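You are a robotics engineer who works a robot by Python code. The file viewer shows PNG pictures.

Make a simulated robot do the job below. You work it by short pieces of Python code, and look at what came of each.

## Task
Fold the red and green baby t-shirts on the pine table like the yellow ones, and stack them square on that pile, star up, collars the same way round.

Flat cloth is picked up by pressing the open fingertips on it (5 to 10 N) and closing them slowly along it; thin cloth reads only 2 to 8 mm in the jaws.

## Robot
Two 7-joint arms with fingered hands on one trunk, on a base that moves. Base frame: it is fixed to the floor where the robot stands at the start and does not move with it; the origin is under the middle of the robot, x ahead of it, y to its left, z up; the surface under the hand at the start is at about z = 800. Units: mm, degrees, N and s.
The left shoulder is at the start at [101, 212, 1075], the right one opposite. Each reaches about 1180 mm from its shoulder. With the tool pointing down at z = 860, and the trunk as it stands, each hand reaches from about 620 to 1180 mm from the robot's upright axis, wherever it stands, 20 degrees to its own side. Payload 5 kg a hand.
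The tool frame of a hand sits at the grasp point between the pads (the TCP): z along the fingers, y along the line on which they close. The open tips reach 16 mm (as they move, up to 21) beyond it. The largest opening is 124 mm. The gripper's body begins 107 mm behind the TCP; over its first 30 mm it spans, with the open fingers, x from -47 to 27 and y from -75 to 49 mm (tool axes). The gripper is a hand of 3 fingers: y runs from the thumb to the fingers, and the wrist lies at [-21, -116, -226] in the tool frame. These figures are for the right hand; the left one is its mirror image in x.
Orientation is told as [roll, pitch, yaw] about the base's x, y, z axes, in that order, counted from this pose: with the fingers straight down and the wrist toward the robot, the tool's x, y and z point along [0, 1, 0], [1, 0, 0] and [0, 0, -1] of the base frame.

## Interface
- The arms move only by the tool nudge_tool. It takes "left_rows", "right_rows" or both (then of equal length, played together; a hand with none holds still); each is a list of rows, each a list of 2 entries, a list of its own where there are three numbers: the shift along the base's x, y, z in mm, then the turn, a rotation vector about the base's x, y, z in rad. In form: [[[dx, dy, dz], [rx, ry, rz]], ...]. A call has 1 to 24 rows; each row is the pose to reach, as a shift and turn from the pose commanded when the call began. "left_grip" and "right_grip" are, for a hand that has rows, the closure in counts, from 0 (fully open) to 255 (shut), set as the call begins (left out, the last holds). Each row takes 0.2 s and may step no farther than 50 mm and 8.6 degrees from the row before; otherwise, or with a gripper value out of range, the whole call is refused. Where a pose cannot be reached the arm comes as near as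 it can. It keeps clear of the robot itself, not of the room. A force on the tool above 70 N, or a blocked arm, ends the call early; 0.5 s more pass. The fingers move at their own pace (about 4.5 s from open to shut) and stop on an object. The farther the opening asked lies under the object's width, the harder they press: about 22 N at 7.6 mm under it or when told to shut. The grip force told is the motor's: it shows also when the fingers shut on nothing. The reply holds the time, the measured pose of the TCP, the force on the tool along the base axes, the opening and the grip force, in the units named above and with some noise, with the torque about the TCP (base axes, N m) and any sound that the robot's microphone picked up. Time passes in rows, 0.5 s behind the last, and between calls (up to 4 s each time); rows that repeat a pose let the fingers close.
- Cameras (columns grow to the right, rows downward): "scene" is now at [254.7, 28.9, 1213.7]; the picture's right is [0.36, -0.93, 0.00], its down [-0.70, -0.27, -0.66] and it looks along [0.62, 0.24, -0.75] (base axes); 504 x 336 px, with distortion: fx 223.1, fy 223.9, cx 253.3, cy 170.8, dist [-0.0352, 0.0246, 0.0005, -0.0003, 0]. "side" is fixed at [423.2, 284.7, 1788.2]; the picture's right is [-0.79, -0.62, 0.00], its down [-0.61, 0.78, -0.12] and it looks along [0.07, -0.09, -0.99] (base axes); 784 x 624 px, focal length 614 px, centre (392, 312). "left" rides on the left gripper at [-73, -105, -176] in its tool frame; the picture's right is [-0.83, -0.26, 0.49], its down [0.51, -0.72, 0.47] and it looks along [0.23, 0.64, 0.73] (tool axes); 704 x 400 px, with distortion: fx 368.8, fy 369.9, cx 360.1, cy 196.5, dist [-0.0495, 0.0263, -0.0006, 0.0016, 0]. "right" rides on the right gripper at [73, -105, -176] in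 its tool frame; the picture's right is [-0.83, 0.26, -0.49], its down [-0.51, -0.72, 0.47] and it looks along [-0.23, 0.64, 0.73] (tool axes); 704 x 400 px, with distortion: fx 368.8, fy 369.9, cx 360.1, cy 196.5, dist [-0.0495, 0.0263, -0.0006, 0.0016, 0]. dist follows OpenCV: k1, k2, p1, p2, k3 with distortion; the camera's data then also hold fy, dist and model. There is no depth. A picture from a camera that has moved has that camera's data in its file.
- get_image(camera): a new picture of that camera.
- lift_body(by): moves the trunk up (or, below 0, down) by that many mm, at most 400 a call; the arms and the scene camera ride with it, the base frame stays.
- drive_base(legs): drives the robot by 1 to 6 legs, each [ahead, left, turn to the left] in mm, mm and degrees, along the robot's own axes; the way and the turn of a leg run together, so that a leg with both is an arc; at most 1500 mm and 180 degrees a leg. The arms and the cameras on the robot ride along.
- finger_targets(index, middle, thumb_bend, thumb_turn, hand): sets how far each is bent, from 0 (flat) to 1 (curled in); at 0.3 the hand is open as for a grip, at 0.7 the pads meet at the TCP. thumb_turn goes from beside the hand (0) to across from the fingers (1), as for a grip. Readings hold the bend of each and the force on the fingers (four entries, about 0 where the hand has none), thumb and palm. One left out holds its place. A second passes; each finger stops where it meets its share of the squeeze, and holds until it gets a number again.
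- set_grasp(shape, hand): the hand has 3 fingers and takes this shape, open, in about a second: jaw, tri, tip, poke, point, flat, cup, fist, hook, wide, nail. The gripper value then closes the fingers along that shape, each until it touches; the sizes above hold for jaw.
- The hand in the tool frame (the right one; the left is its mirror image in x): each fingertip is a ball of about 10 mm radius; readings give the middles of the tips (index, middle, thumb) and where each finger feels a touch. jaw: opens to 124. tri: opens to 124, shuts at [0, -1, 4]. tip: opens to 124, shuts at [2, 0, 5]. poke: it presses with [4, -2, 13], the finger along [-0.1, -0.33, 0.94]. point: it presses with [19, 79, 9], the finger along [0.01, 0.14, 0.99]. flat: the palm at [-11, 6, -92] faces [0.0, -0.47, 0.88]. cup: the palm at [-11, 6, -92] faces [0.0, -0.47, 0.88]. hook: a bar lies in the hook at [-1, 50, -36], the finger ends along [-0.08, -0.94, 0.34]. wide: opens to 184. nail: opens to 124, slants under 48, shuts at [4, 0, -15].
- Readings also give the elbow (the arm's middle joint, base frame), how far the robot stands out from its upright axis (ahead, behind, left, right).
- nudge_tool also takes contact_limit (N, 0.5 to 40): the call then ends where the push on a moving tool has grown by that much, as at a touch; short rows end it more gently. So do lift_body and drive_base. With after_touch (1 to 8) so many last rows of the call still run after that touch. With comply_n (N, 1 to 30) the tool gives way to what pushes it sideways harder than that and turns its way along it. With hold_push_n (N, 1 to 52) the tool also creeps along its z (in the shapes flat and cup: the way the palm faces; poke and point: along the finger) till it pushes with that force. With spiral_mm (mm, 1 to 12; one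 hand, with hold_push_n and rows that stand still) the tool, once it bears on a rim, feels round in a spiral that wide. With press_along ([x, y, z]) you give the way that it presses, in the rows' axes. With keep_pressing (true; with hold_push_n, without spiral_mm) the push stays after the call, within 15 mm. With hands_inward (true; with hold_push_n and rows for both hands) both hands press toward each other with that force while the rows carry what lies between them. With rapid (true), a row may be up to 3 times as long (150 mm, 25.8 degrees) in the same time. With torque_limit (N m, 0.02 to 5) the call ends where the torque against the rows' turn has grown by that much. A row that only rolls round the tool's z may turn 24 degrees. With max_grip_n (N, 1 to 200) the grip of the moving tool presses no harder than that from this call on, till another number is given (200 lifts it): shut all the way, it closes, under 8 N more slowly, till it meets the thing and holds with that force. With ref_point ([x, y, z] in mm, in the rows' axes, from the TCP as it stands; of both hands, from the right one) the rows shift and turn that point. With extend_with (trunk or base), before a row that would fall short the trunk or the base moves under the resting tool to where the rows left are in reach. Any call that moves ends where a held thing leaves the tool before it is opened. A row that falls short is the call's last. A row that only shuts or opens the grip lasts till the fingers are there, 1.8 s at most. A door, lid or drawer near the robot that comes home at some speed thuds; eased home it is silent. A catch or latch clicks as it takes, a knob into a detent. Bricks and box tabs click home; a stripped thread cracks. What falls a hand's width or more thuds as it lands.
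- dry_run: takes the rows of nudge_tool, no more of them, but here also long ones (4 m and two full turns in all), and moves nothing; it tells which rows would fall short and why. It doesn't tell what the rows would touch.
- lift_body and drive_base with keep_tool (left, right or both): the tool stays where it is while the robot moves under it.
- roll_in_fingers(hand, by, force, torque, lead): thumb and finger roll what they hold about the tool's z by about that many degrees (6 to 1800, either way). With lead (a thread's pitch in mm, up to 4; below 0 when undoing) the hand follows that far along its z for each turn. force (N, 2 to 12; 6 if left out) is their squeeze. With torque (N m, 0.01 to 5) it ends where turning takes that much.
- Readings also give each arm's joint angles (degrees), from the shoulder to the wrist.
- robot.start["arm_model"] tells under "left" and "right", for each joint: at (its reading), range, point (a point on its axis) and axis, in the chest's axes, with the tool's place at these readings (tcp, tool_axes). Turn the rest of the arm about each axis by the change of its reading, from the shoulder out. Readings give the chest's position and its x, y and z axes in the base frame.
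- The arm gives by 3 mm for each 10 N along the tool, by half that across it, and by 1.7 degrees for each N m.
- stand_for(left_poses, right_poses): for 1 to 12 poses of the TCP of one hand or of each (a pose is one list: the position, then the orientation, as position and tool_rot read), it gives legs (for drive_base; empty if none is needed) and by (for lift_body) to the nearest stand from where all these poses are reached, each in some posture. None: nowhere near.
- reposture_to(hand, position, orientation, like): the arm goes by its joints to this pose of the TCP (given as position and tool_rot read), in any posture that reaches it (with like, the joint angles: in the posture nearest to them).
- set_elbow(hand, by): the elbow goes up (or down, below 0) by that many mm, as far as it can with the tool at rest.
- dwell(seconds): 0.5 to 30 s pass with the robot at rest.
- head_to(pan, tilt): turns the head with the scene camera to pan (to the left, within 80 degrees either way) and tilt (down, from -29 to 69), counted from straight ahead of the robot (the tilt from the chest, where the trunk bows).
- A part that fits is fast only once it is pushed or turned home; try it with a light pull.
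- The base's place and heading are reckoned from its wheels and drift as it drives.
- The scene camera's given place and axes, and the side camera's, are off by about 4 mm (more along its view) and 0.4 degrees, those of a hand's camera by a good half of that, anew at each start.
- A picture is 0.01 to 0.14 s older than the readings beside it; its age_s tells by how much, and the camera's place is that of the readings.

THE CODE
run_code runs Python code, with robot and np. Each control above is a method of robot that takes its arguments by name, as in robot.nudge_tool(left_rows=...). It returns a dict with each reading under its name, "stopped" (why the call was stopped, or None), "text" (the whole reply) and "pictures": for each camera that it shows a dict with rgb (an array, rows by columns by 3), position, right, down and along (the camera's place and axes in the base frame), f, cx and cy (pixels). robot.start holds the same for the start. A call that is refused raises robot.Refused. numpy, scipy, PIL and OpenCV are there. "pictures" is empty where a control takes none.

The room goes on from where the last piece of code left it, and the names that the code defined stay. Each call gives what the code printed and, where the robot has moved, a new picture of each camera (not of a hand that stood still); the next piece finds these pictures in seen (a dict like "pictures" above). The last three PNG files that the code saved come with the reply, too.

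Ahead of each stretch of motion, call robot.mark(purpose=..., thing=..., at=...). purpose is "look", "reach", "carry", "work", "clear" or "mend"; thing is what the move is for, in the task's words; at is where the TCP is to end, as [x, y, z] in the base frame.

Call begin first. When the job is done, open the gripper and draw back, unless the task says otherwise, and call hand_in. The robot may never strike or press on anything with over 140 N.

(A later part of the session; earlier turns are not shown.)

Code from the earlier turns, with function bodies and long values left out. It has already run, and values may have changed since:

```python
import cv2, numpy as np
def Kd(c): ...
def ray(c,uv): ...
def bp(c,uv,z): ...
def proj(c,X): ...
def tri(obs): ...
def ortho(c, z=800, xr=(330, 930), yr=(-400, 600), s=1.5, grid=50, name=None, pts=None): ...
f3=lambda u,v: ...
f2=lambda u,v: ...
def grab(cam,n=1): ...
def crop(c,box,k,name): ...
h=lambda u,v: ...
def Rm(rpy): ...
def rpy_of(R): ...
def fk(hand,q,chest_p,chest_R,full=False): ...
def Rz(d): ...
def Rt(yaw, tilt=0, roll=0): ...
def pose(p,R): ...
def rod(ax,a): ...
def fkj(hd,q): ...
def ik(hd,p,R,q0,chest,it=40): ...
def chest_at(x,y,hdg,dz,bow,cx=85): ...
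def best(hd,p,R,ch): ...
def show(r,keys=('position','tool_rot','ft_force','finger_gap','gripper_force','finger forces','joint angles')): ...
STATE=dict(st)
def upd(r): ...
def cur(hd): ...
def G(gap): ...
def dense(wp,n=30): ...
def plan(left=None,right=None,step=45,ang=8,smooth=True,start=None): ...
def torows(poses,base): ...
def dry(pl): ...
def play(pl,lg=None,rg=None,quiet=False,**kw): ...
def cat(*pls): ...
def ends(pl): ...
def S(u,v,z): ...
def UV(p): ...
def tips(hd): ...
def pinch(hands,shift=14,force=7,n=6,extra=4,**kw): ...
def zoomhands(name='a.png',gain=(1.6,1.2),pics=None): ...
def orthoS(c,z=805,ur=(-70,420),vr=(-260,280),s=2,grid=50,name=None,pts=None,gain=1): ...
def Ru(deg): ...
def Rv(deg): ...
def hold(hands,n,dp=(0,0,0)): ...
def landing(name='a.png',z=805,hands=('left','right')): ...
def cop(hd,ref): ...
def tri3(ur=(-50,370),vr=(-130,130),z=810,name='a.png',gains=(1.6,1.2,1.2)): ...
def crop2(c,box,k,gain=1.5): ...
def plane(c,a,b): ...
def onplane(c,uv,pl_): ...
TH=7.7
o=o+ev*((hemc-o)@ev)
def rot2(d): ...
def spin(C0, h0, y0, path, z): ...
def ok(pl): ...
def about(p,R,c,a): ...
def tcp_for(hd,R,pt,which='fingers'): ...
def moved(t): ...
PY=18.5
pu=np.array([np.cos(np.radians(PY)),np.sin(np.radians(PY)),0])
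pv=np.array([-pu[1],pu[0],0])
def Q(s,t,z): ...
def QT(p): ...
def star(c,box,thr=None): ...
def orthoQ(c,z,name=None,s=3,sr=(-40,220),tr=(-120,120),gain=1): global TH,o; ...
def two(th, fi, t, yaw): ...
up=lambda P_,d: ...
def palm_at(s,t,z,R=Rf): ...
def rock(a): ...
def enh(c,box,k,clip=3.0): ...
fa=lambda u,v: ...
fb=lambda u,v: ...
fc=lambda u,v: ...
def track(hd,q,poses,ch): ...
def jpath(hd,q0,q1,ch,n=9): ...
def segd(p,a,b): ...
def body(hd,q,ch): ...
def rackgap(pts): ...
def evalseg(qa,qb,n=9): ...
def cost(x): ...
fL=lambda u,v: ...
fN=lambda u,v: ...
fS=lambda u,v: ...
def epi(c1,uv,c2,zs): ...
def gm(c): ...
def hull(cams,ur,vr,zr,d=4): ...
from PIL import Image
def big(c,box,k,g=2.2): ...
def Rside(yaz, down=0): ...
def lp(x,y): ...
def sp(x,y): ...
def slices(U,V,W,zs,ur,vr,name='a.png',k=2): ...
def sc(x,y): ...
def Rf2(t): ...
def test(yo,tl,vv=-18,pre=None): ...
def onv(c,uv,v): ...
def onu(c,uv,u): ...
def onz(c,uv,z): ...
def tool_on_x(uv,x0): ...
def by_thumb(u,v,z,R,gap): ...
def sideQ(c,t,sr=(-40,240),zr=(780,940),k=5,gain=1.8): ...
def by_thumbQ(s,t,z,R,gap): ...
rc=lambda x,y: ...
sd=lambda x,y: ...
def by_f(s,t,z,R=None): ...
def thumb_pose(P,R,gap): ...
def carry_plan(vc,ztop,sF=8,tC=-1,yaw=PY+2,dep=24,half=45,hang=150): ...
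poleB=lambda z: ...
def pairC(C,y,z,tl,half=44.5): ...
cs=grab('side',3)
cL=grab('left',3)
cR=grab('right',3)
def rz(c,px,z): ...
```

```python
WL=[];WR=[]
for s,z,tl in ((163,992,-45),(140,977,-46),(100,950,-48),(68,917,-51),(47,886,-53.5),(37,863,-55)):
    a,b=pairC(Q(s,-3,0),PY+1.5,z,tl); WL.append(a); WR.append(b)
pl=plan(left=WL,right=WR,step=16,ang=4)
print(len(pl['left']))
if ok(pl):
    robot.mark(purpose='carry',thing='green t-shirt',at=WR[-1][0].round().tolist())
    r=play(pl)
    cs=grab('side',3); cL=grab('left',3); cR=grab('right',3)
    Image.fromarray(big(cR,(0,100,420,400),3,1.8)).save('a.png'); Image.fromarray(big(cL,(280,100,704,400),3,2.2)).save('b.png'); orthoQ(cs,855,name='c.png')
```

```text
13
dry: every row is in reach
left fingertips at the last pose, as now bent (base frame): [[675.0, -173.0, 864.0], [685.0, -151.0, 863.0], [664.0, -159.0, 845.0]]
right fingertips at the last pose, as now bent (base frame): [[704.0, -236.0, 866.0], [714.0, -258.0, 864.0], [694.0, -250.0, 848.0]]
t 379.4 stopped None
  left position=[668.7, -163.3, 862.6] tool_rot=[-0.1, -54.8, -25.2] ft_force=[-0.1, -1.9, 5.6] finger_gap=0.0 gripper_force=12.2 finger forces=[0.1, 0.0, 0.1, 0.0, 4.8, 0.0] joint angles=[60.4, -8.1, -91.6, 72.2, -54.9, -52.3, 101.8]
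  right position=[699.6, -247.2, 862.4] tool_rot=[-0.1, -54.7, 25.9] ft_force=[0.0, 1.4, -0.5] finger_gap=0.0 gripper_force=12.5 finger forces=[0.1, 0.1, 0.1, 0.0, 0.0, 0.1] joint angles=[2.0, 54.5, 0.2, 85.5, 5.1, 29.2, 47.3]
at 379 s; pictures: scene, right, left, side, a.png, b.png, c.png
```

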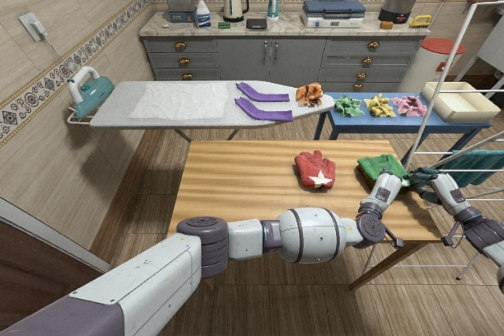

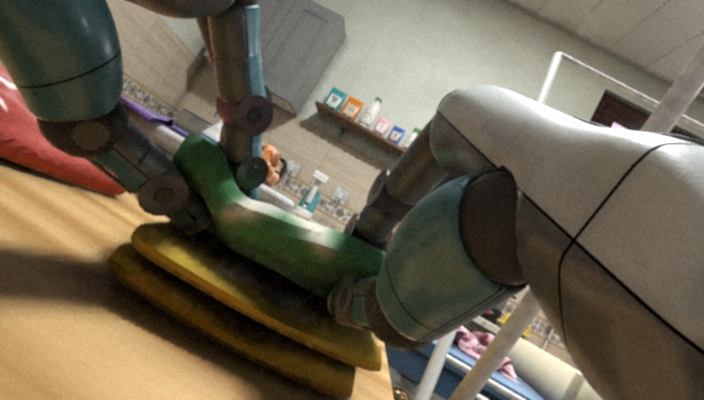

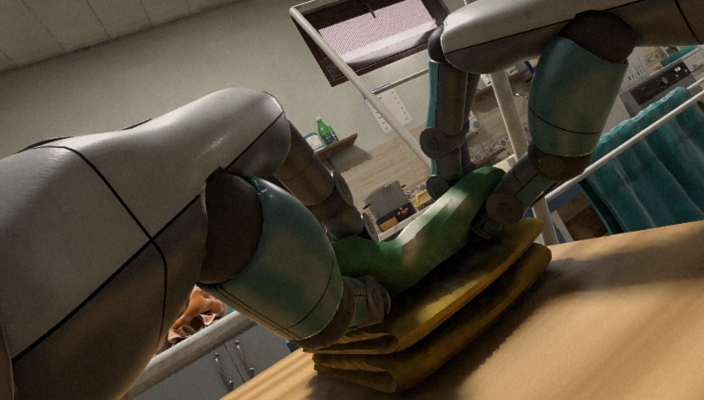

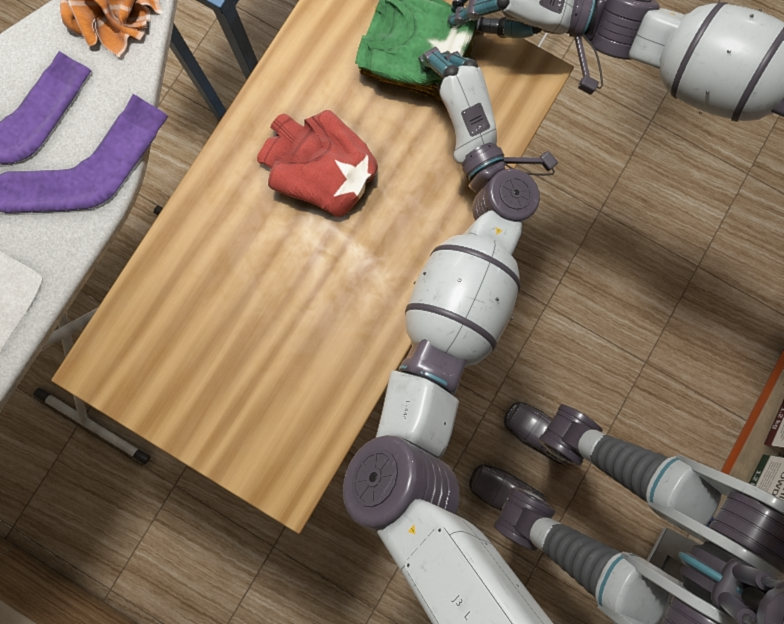

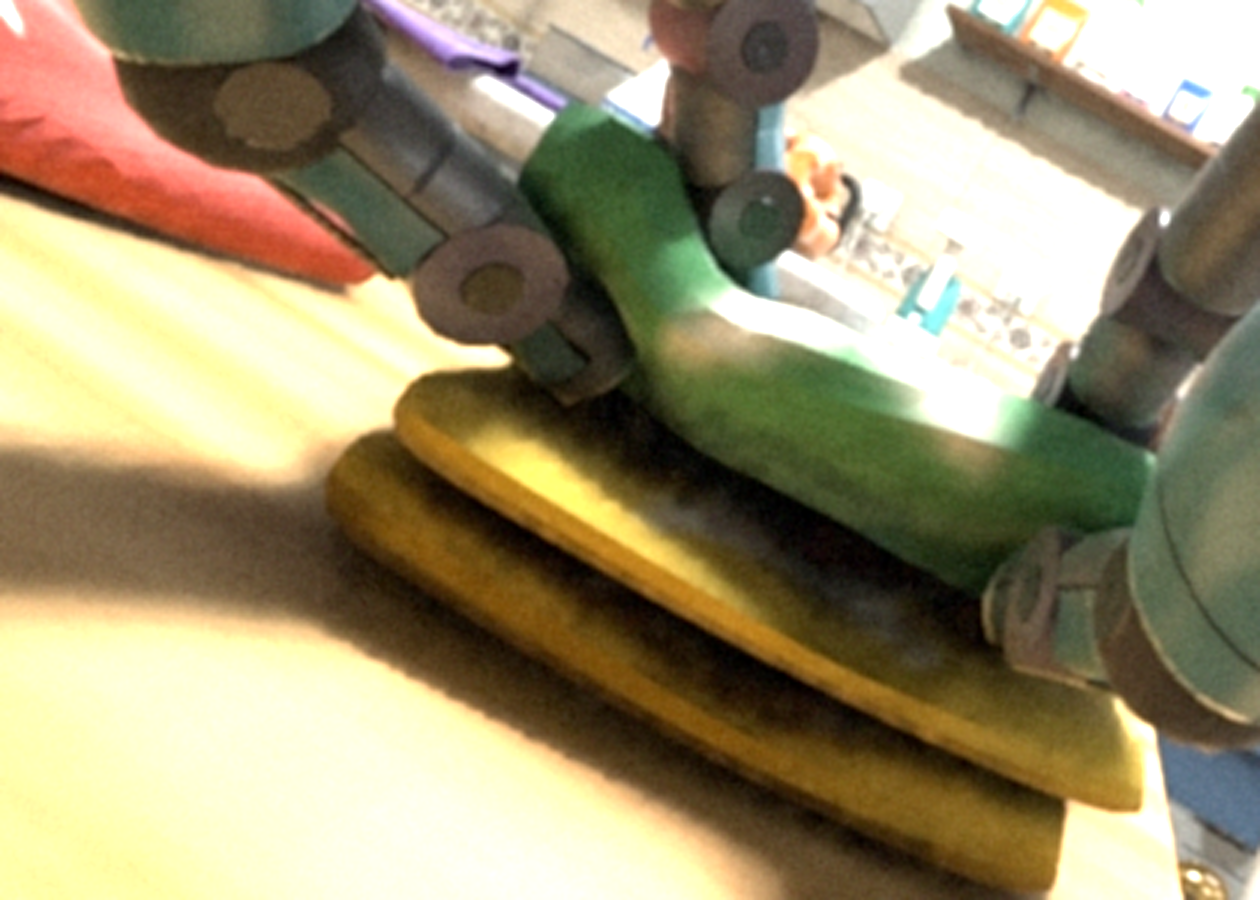

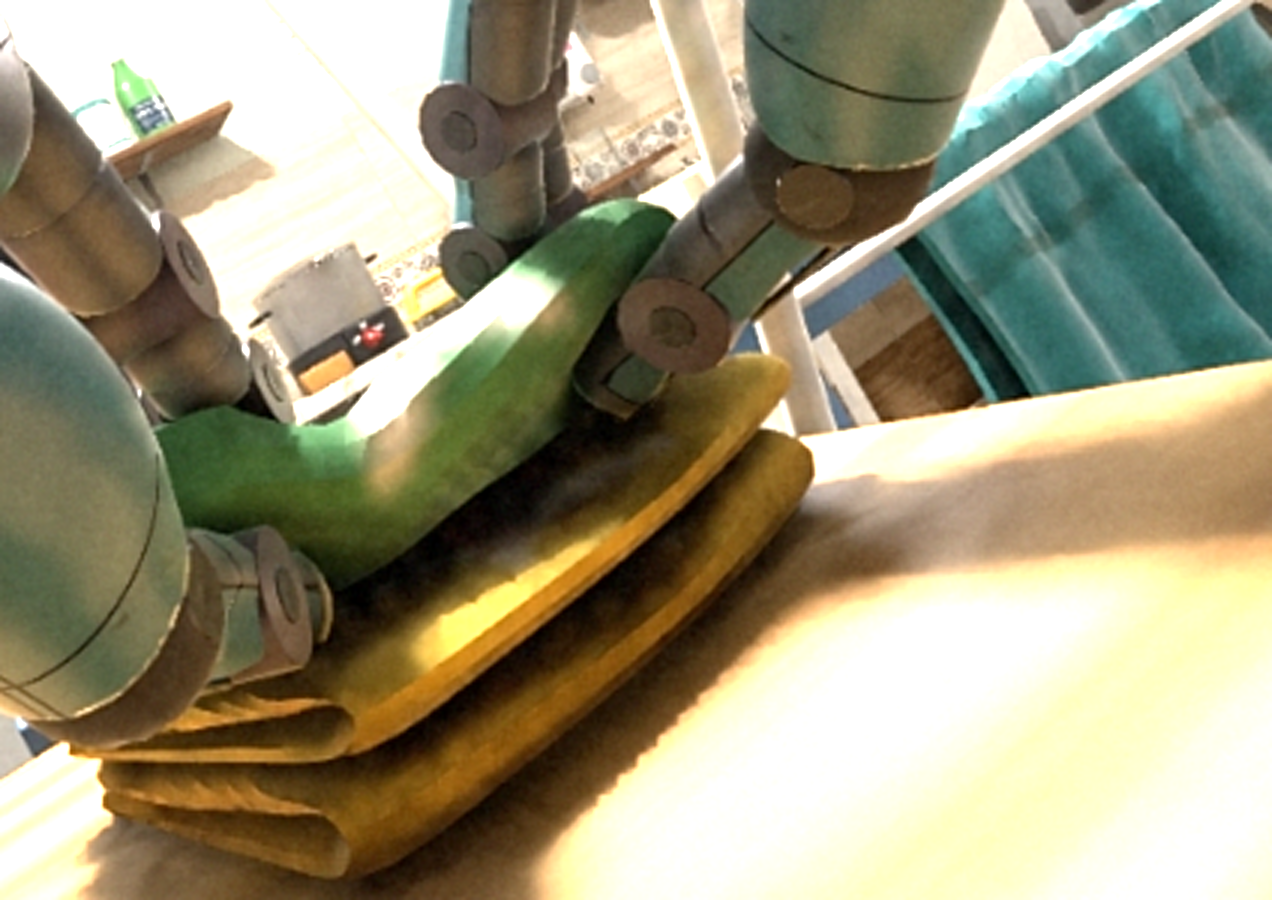

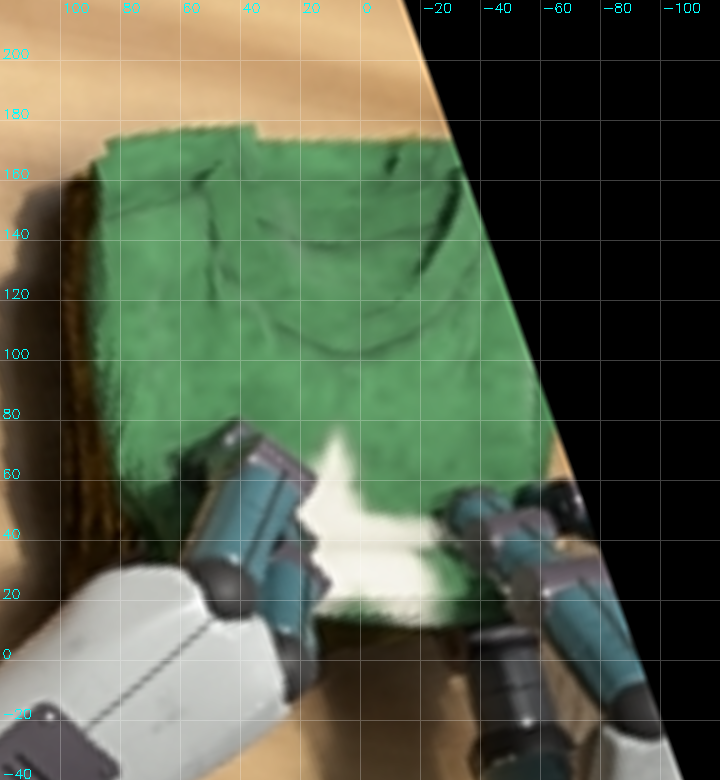

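```python
def rs(c,px,s):
    d=ray(c,px)[0]; k=(s-QT(c['position'])[0])/(d@pu); X=c['position']+d*k; return np.r_[QT(X),X[2]].round(0)
print('R cam yellow top L',rs(cR,(397/3,100+420/3),10),'R',rs(cR,(1141/3,100+790/3),10))
print('R cam yellow bot L',rs(cR,(327/3,100+490/3),10),'R',rs(cR,(1058/3,100+870/3),10))
print('R cam green L',rs(cR,(530/3,100+170/3),22),rs(cR,(580/3,100+105/3),22))
X,e=tri([(cR,(1141/3,100+790/3)),(cL,(280+785/3,100+372/3))]); print('yellow top right corner',QT(X).round(0),X[2],e)
X,e=tri([(cR,(1058/3,100+870/3)),(cL,(280+810/3,100+465/3))]); print('yellow bot right corner',QT(X).round(0),X[2],e)
X,e=tri([(cR,(402/3,100+430/3)),(cL,(280+352/3,100+730/3))]); print('yellow top left corner',QT(X).round(0),X[2],e)
X,e=tri([(cR,(332/3,100+500/3)),(cL,(280+345/3,100+860/3))]); print('yellow bot left corner',QT(X).round(0),X[2],e)
print('L cam green R',rs(cL,(280+665/3,100+212/3),18))
cc=grab('scene',4); a=orthoQ(cc,855,gain=1.1); b=orthoQ(cs,837,gain=1.5); Image.fromarray(np.hstack([a,b])).save('a.png')
```

```text
R cam yellow top L [ 10.  63. 826.] R [ 10. -71. 831.]
R cam yellow bot L [ 10.  66. 811.] R [ 10. -65. 813.]
R cam green L [ 22.  70. 869.] [ 22.  69. 882.]
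yellow top right corner [ -4. -66.] 832.4 [1.9 1.9]
yellow bot right corner [  0. -62.] 813.7 [2.5 2.5]
yellow top left corner [ 1. 58.] 827.7 [0.4 0.4]
yellow bot left corner [12. 65.] 809.3 [0.1 0.1]
L cam green R [ 18. -87. 871.]
at 379 s; pictures: a.png
```

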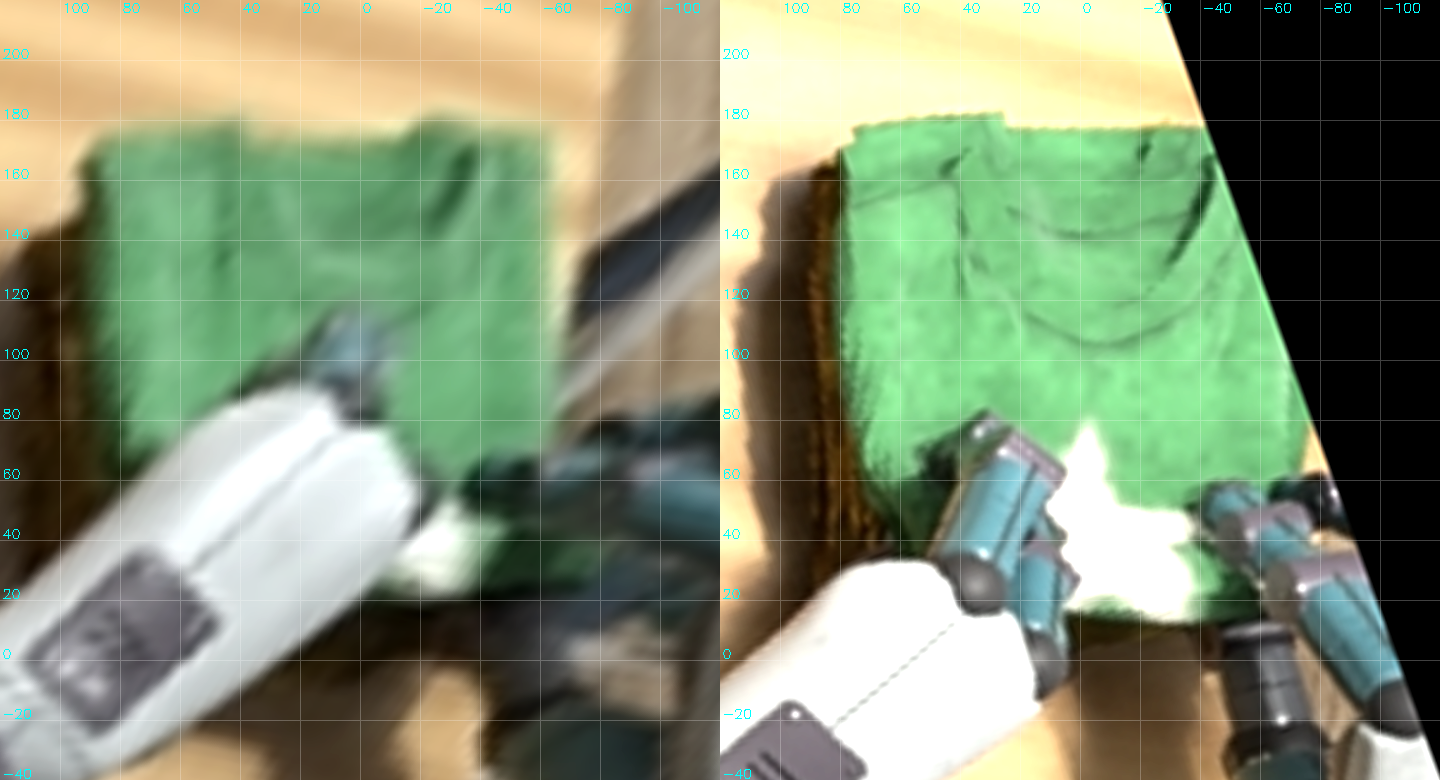

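```python
a,Ra=cur('left'); b,Rb=cur('right')
def off(ds,dt,dz): return pu*ds+pv*dt+np.array([0,0,dz])
seq=[(0,0,6),(0,0,9),(0,0,11),(0,0,13),(0,0,14.5),(0,0,15),(0,0,15),(0,0,15),(-3,4,15),(-8,11,15),(-14,19,15),(-21,27,15),(-29,35,15),(-40,44,17),(-55,54,24),(-72,62,38)]
pl={'left':[(a+off(s,t,z+1),Ra) for s,t,z in seq],'right':[(b+off(s,-min(t,35),z-1 if z>7 else z),Rb) for s,t,z in seq]}
if ok(pl):
    robot.mark(purpose='clear',thing='green t-shirt',at=pl['right'][-1][0].round().tolist())
    r=play(pl,G(44),G(44))
    cs=grab('side',3); cc=grab('scene',4); cL=grab('left',2); cR=grab('right',2)
    Image.fromarray(np.hstack([orthoQ(cc,857,gain=1.1),orthoQ(cs,857,gain=1.1)])).save('a.png')
    orthoS(cs,822,ur=(150,430),vr=(-400,-120),s=4,grid=20,name='b.png')
```

```text
dry: every row is in reach
left fingertips at the last pose, as now bent (base frame): [[587.0, -138.0, 904.0], [598.0, -116.0, 902.0], [576.0, -124.0, 884.0]]
right fingertips at the last pose, as now bent (base frame): [[647.0, -292.0, 903.0], [656.0, -314.0, 901.0], [637.0, -306.0, 885.0]]
t 383.1 stopped None
  left position=[581.4, -125.5, 900.1] tool_rot=[-0.1, -54.6, -25.1] ft_force=[-0.1, -0.7, 0.2] finger_gap=42.8 gripper_force=0.1 finger forces=[0.1, 0.0, 0.1, 0.0, 0.0, 0.1] joint angles=[57.7, -0.6, -92.8, 91.7, -51.5, -60.8, 91.1]
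  right position=[643.1, -303.3, 900.1] tool_rot=[-0.1, -54.6, 25.9] ft_force=[0.0, -0.6, -1.0] finger_gap=43.2 gripper_force=0.2 finger forces=[0.0, 0.0, 0.0, 0.0, 0.1, 0.0] joint angles=[-13.1, 58.2, 12.9, 89.5, 8.4, 32.9, 48.8]
at 383 s; pictures: scene, right, left, side, a.png, b.png
```

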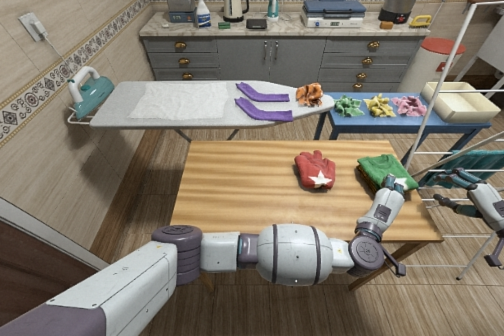

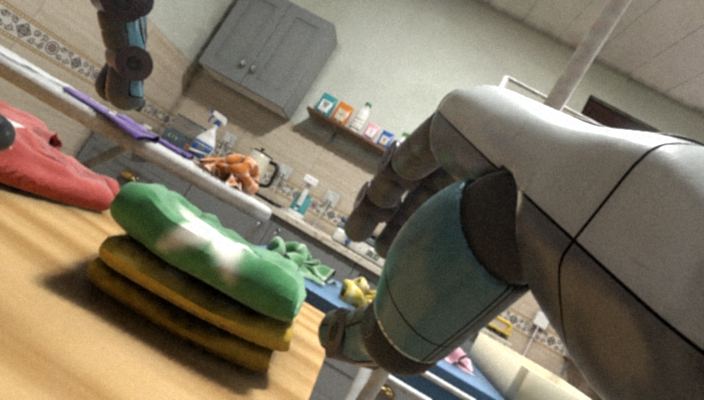

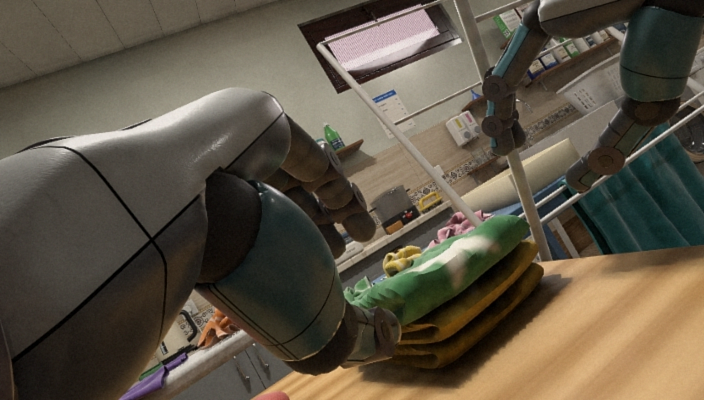

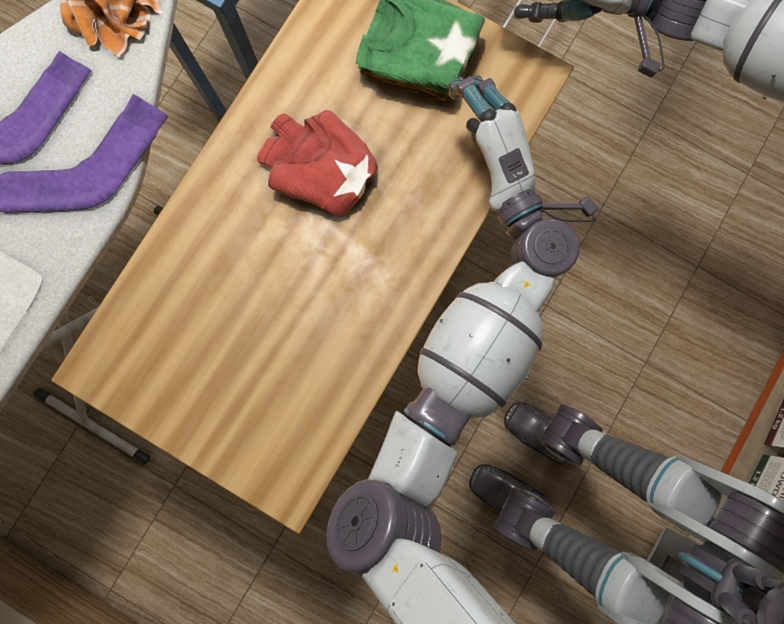

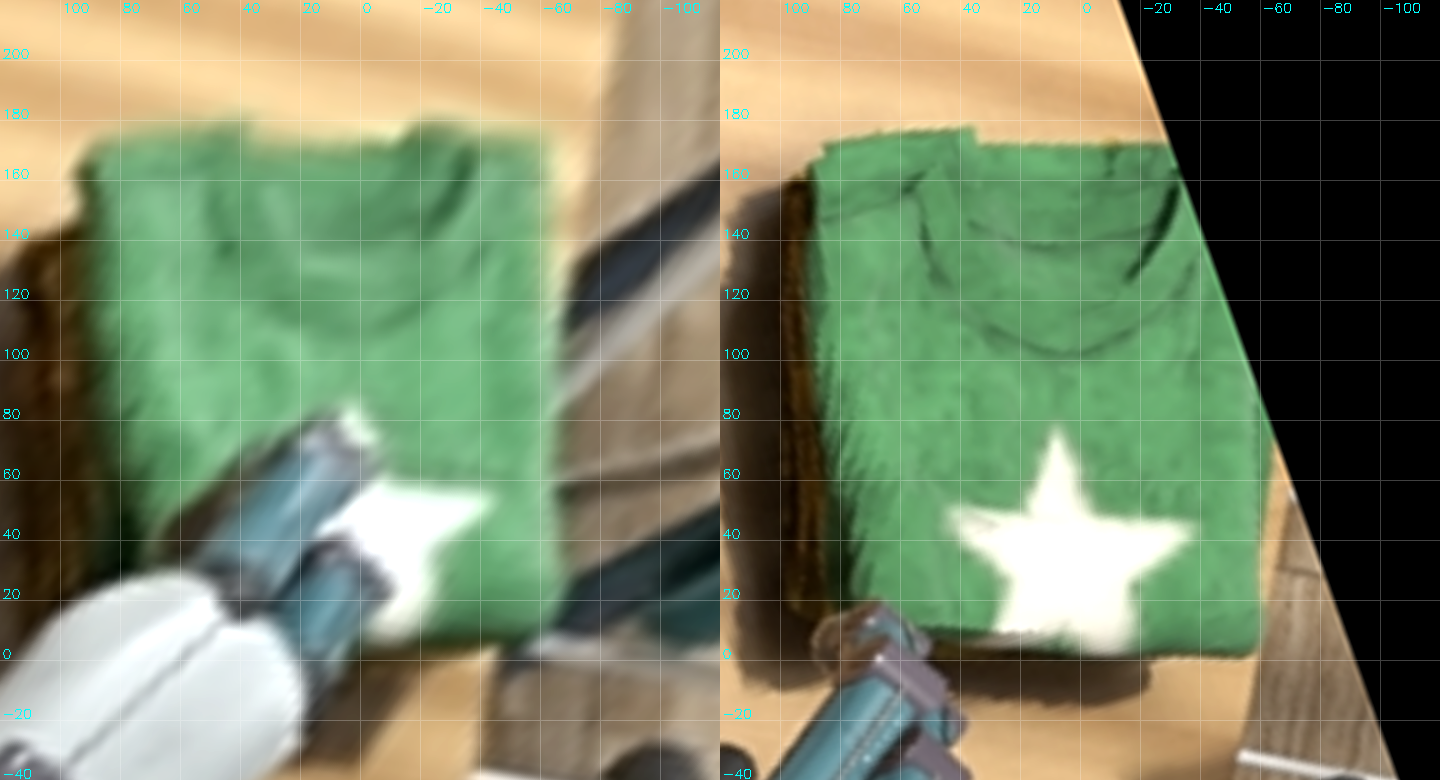

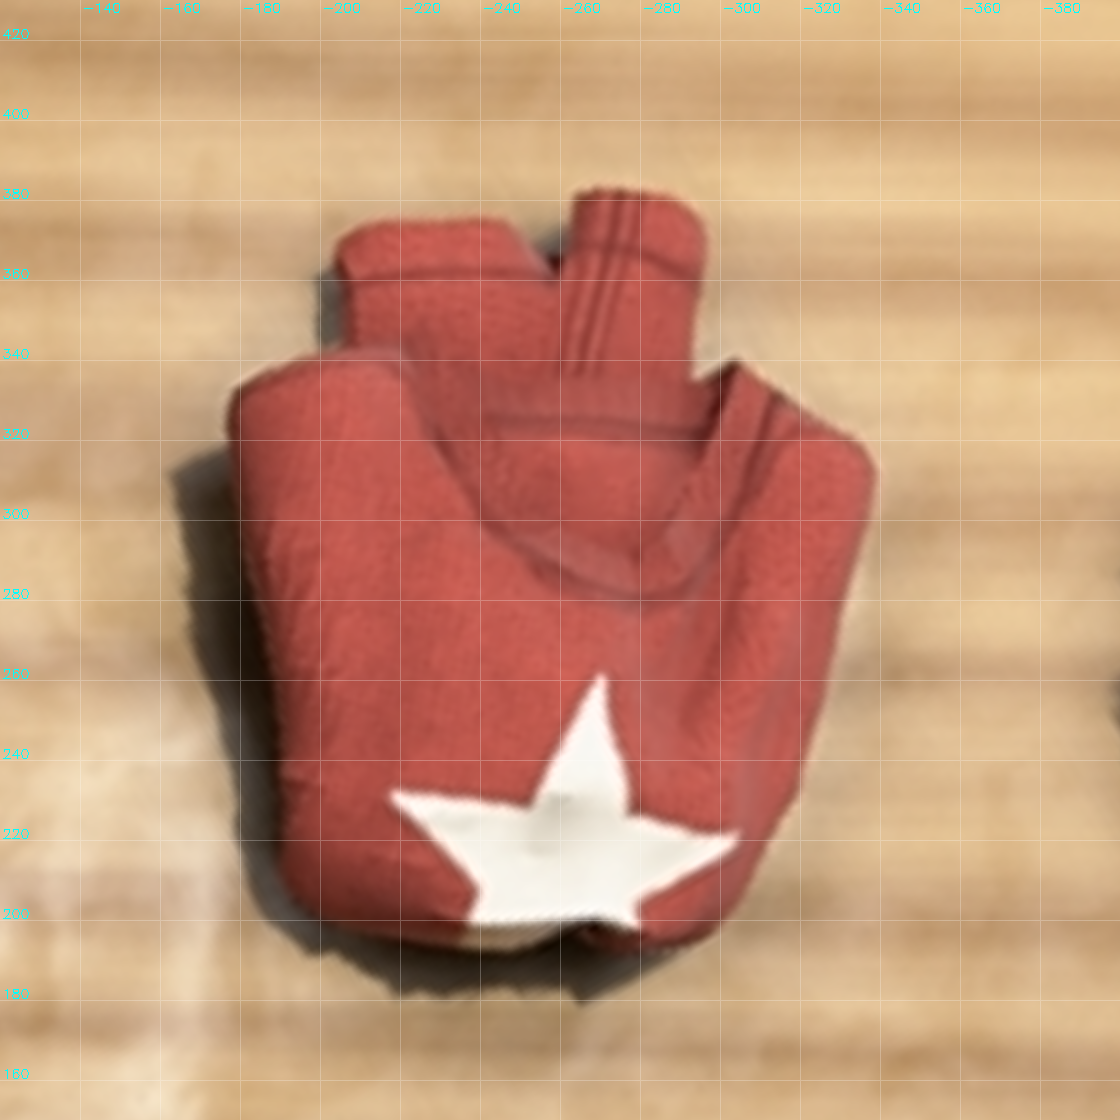

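```python
cR=grab('right',4); cc=grab('scene',6); cs=grab('side',4)
Image.fromarray(big(cR,(0,80,160,240),7,1.2)).save('a.png'); Image.fromarray(big(cc,(280,135,350,200),16,1.0)).save('b.png'); Image.fromarray(big(cs,(245,100,390,230),8,1.0)).save('c.png')
print(o, UV(cR['position']),cR['position'][2],UV(cc['position']),cc['position'][2],UV(cs['position']))
```

```text
[425.92259665 290.65683192 800.        ] [ -80.67732174 -611.46060347] 917.1 [-282.21429847   -7.81447617] 1486.9 [-3.49618072 -5.53833002]
at 383 s; pictures: a.png, b.png, c.png
```

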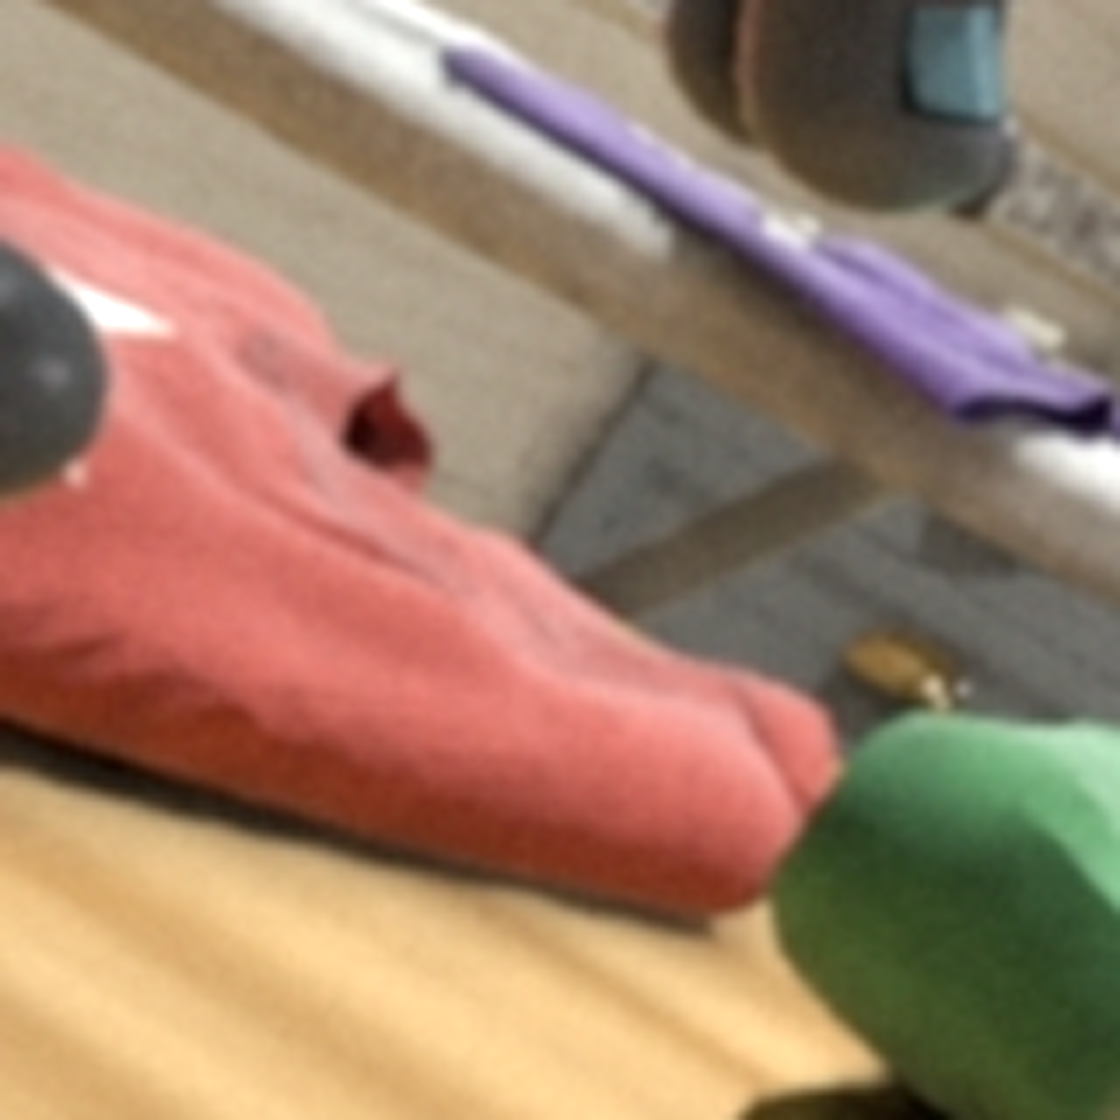

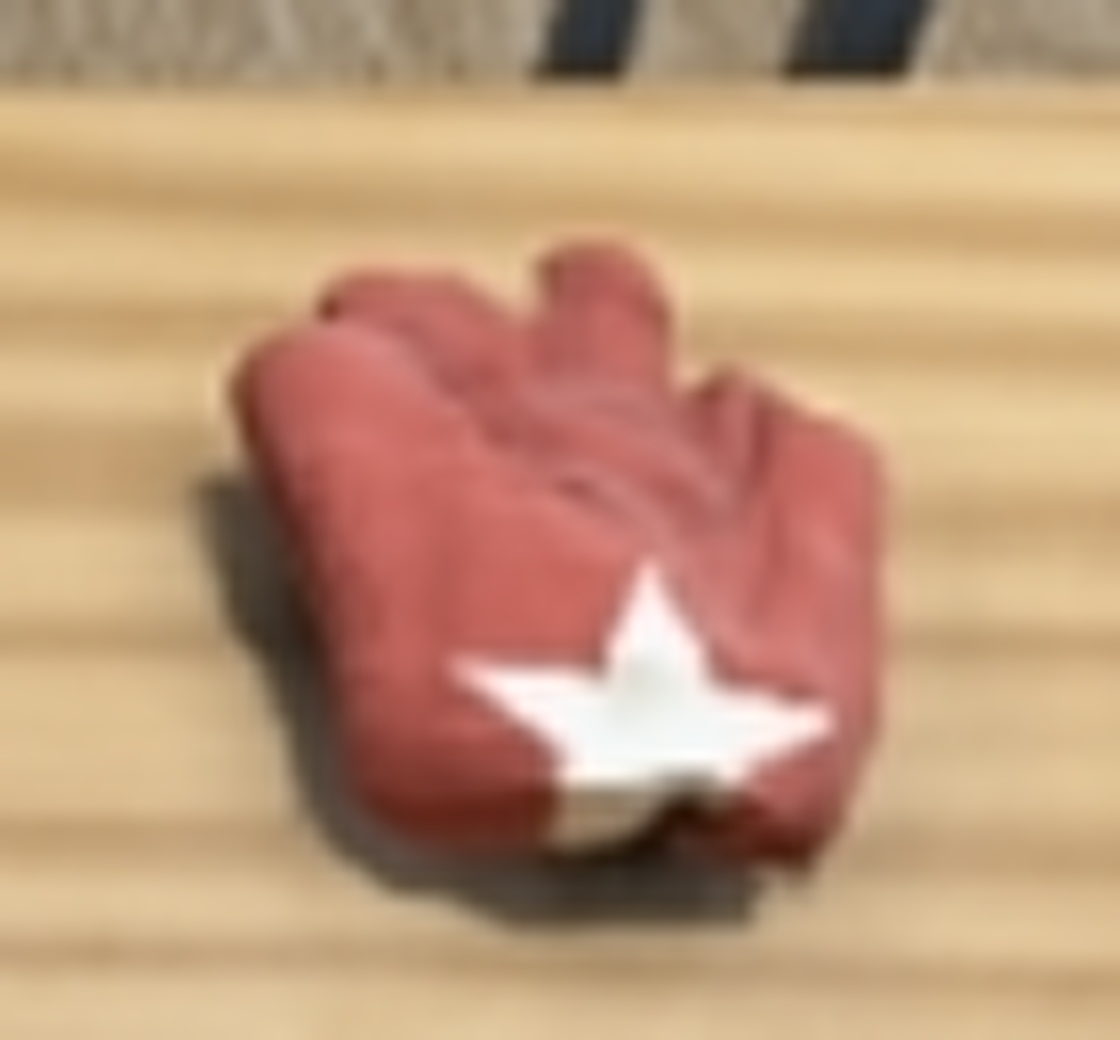

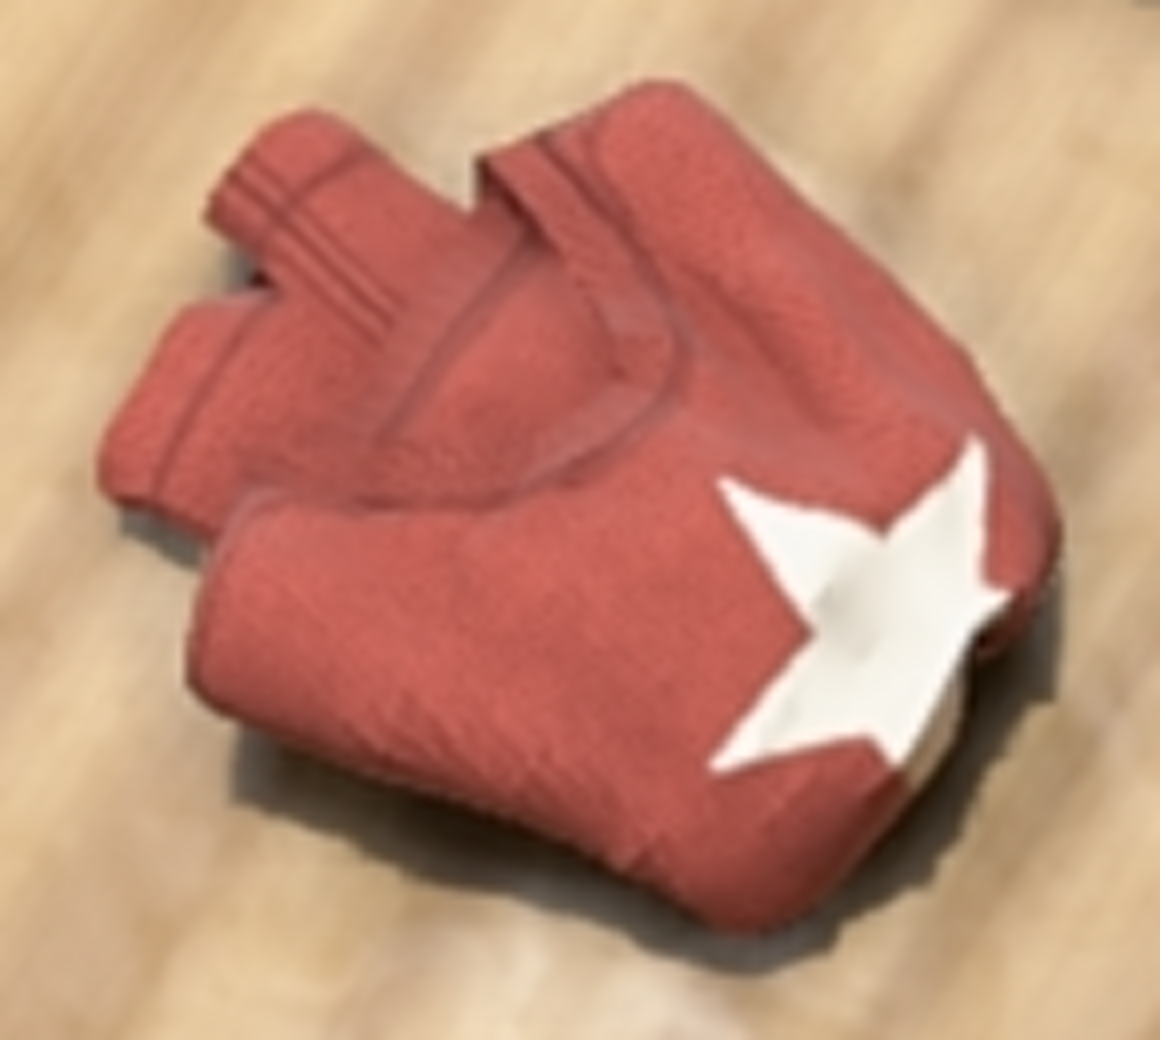

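```python
sd=lambda x,y:(cs,(245+x/8-.44,100+y/8-.44)); sc=lambda x,y:(cc,(280+x/16-.47,135+y/16-.47)); rc=lambda x,y:(cR,(x/7-.43,80+y/7-.43))
for nm,obs in (('star top',[sd(720,478),rc(178,330)]),('star top sc',[sd(720,478),sc(652,560)]),('star R',[sd(977,435),rc(78,475)]),('star L',[sd(710,770),sc(448,658)]),('L shoulder',[sd(190,680),sc(232,385)]),('R shoulder',[sd(670,80),rc(790,810)]),('R collar',[sd(478,158),sc(735,368)]),('L collar',[sd(245,475),rc(397,375)]),('hem L',[sd(100,470),sc(322,300)]),('hem R',[sd(315,112),rc(835,740)])):
    X,e=tri(obs); print(nm,UV(X).round(0),X[2],e)
print(STATE['left_joint angles'],STATE['right_joint angles'],STATE['left_elbow'] if 'left_elbow' in STATE else [k for k in STATE])
```

```text
star top [ 255. -264.] 845.9 [0.4 0.4]
star top sc [ 252. -259.] 857.3 [1.9 1.9]
star R [ 218. -302.] 832.3 [0.3 0.3]
star L [ 223. -207.] 857.0 [2.2 2.2]
L shoulder [ 328. -174.] 835.8 [2.9 2.9]
R shoulder [ 315. -338.] 819.8 [0.3 0.3]
R collar [ 336. -300.] 833.8 [0.1 0.1]
L collar [ 338. -217.] 841.3 [0.6 0.6]
hem L [ 372. -205.] 820.7 [2.9 2.9]
hem R [ 375. -296.] 819.6 [0.4 0.4]
[57.7, -0.6, -92.8, 91.7, -51.5, -60.8, 91.1] [-13.1, 58.2, 12.9, 89.5, 8.4, 32.9, 48.8] [309.1, 439.0, 964.0]
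at 383 s; pictures: none, as the robot has not moved
```

```python
RLs=Rt(TH-10,0,-12); RRs=Rt(TH,0,8)
gl=by_thumb(302,-189,868,RLs,32); gr=by_thumb(293,-325,864,RRs,32)
WL=[(S(200,-330,925),Rt(TH-22,-32,-5)),(S(310,-200,915),Rt(TH-12,-5,-11)),gl]
WR=[(S(190,-520,960),Rt(TH+12,-38,3)),(S(300,-350,940),Rt(TH+2,-6,7)),gr]
pl=plan(left=WL,right=WR)
for (a,Ra),(b,Rb) in zip(pl['left'],pl['right']):
    ca=a+Ra@np.array([-73,-105,-176]); cb=b+Rb@np.array([73,-105,-176])
    print(UV(a).round(0),round(a[2]),UV(b).round(0),round(b[2]),'cam sep',round(np.linalg.norm(ca-cb)))
print(ok(pl))
```

```text
[ 128. -403.] 907 [ 151. -589.] 917 cam sep 217
[ 157. -373.] 915 [ 167. -561.] 935 cam sep 204
[ 187. -343.] 921 [ 184. -531.] 950 cam sep 190
[ 213. -314.] 923 [ 204. -498.] 956 cam sep 173
[ 237. -286.] 922 [ 227. -462.] 953 cam sep 153
[ 260. -259.] 920 [ 250. -427.] 949 cam sep 133
[ 283. -232.] 917 [ 273. -391.] 944 cam sep 114
[ 303. -209.] 913 [ 293. -361.] 937 cam sep 96
[ 318. -197.] 895 [ 309. -339.] 907 cam sep 81
[ 328. -193.] 871 [ 319. -325.] 867 cam sep 69
dry: every row is in reach
left fingertips at the last pose, as now bent (base frame): [[809.0, 133.0, 868.0], [810.0, 156.0, 863.0], [744.0, 143.0, 867.0]]
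right fingertips at the last pose, as now bent (base frame): [[815.0, 24.0, 864.0], [819.0, 1.0, 861.0], [752.0, 7.0, 864.0]]
True
at 383 s; pictures: scene, side
```

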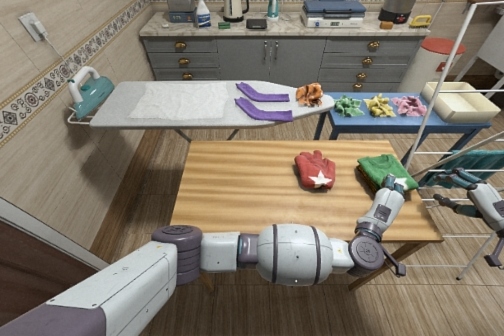

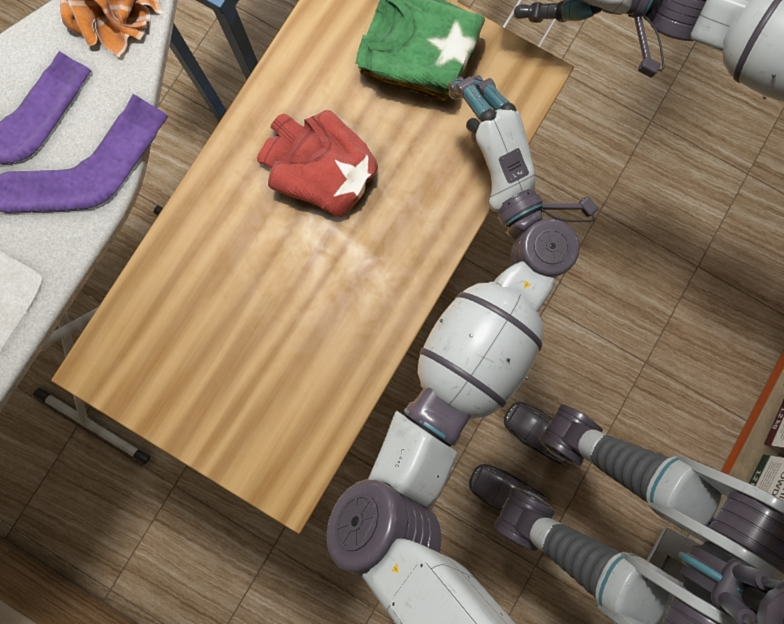

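```python
robot.mark(purpose='mend',thing='red t-shirt',at=gr[0].round().tolist())
r=play(pl,G(32),G(32))
landing('a.png',z=815)
```

```text
t 386.9 stopped None
  left position=[777.7, 143.1, 871.0] tool_rot=[-12.1, -0.1, -2.4] ft_force=[-0.4, 0.3, -0.1] finger_gap=33.2 gripper_force=0.1 finger forces=[0.0, 0.1, 0.0, 0.1, 0.0, 0.0] joint angles=[73.0, 12.1, -70.4, 81.7, 30.6, -64.2, 60.9]
  right position=[785.6, 11.6, 867.8] tool_rot=[8.0, -0.4, 7.6] ft_force=[0.3, -0.1, -0.3] finger_gap=32.6 gripper_force=0.0 finger forces=[0.0, 0.1, 0.0, 0.1, 0.0, 0.0] joint angles=[49.4, 47.7, -36.3, 95.6, 43.0, -60.3, 33.5]
left [[352.0, -207.0], [357.0, -183.0], [302.0, -190.0]] [867. 864. 867.]
right [[345.0, -316.0], [345.0, -339.0], [292.0, -325.0]] [864. 860. 865.]
at 387 s; pictures: scene, right, left, side, a.png
```

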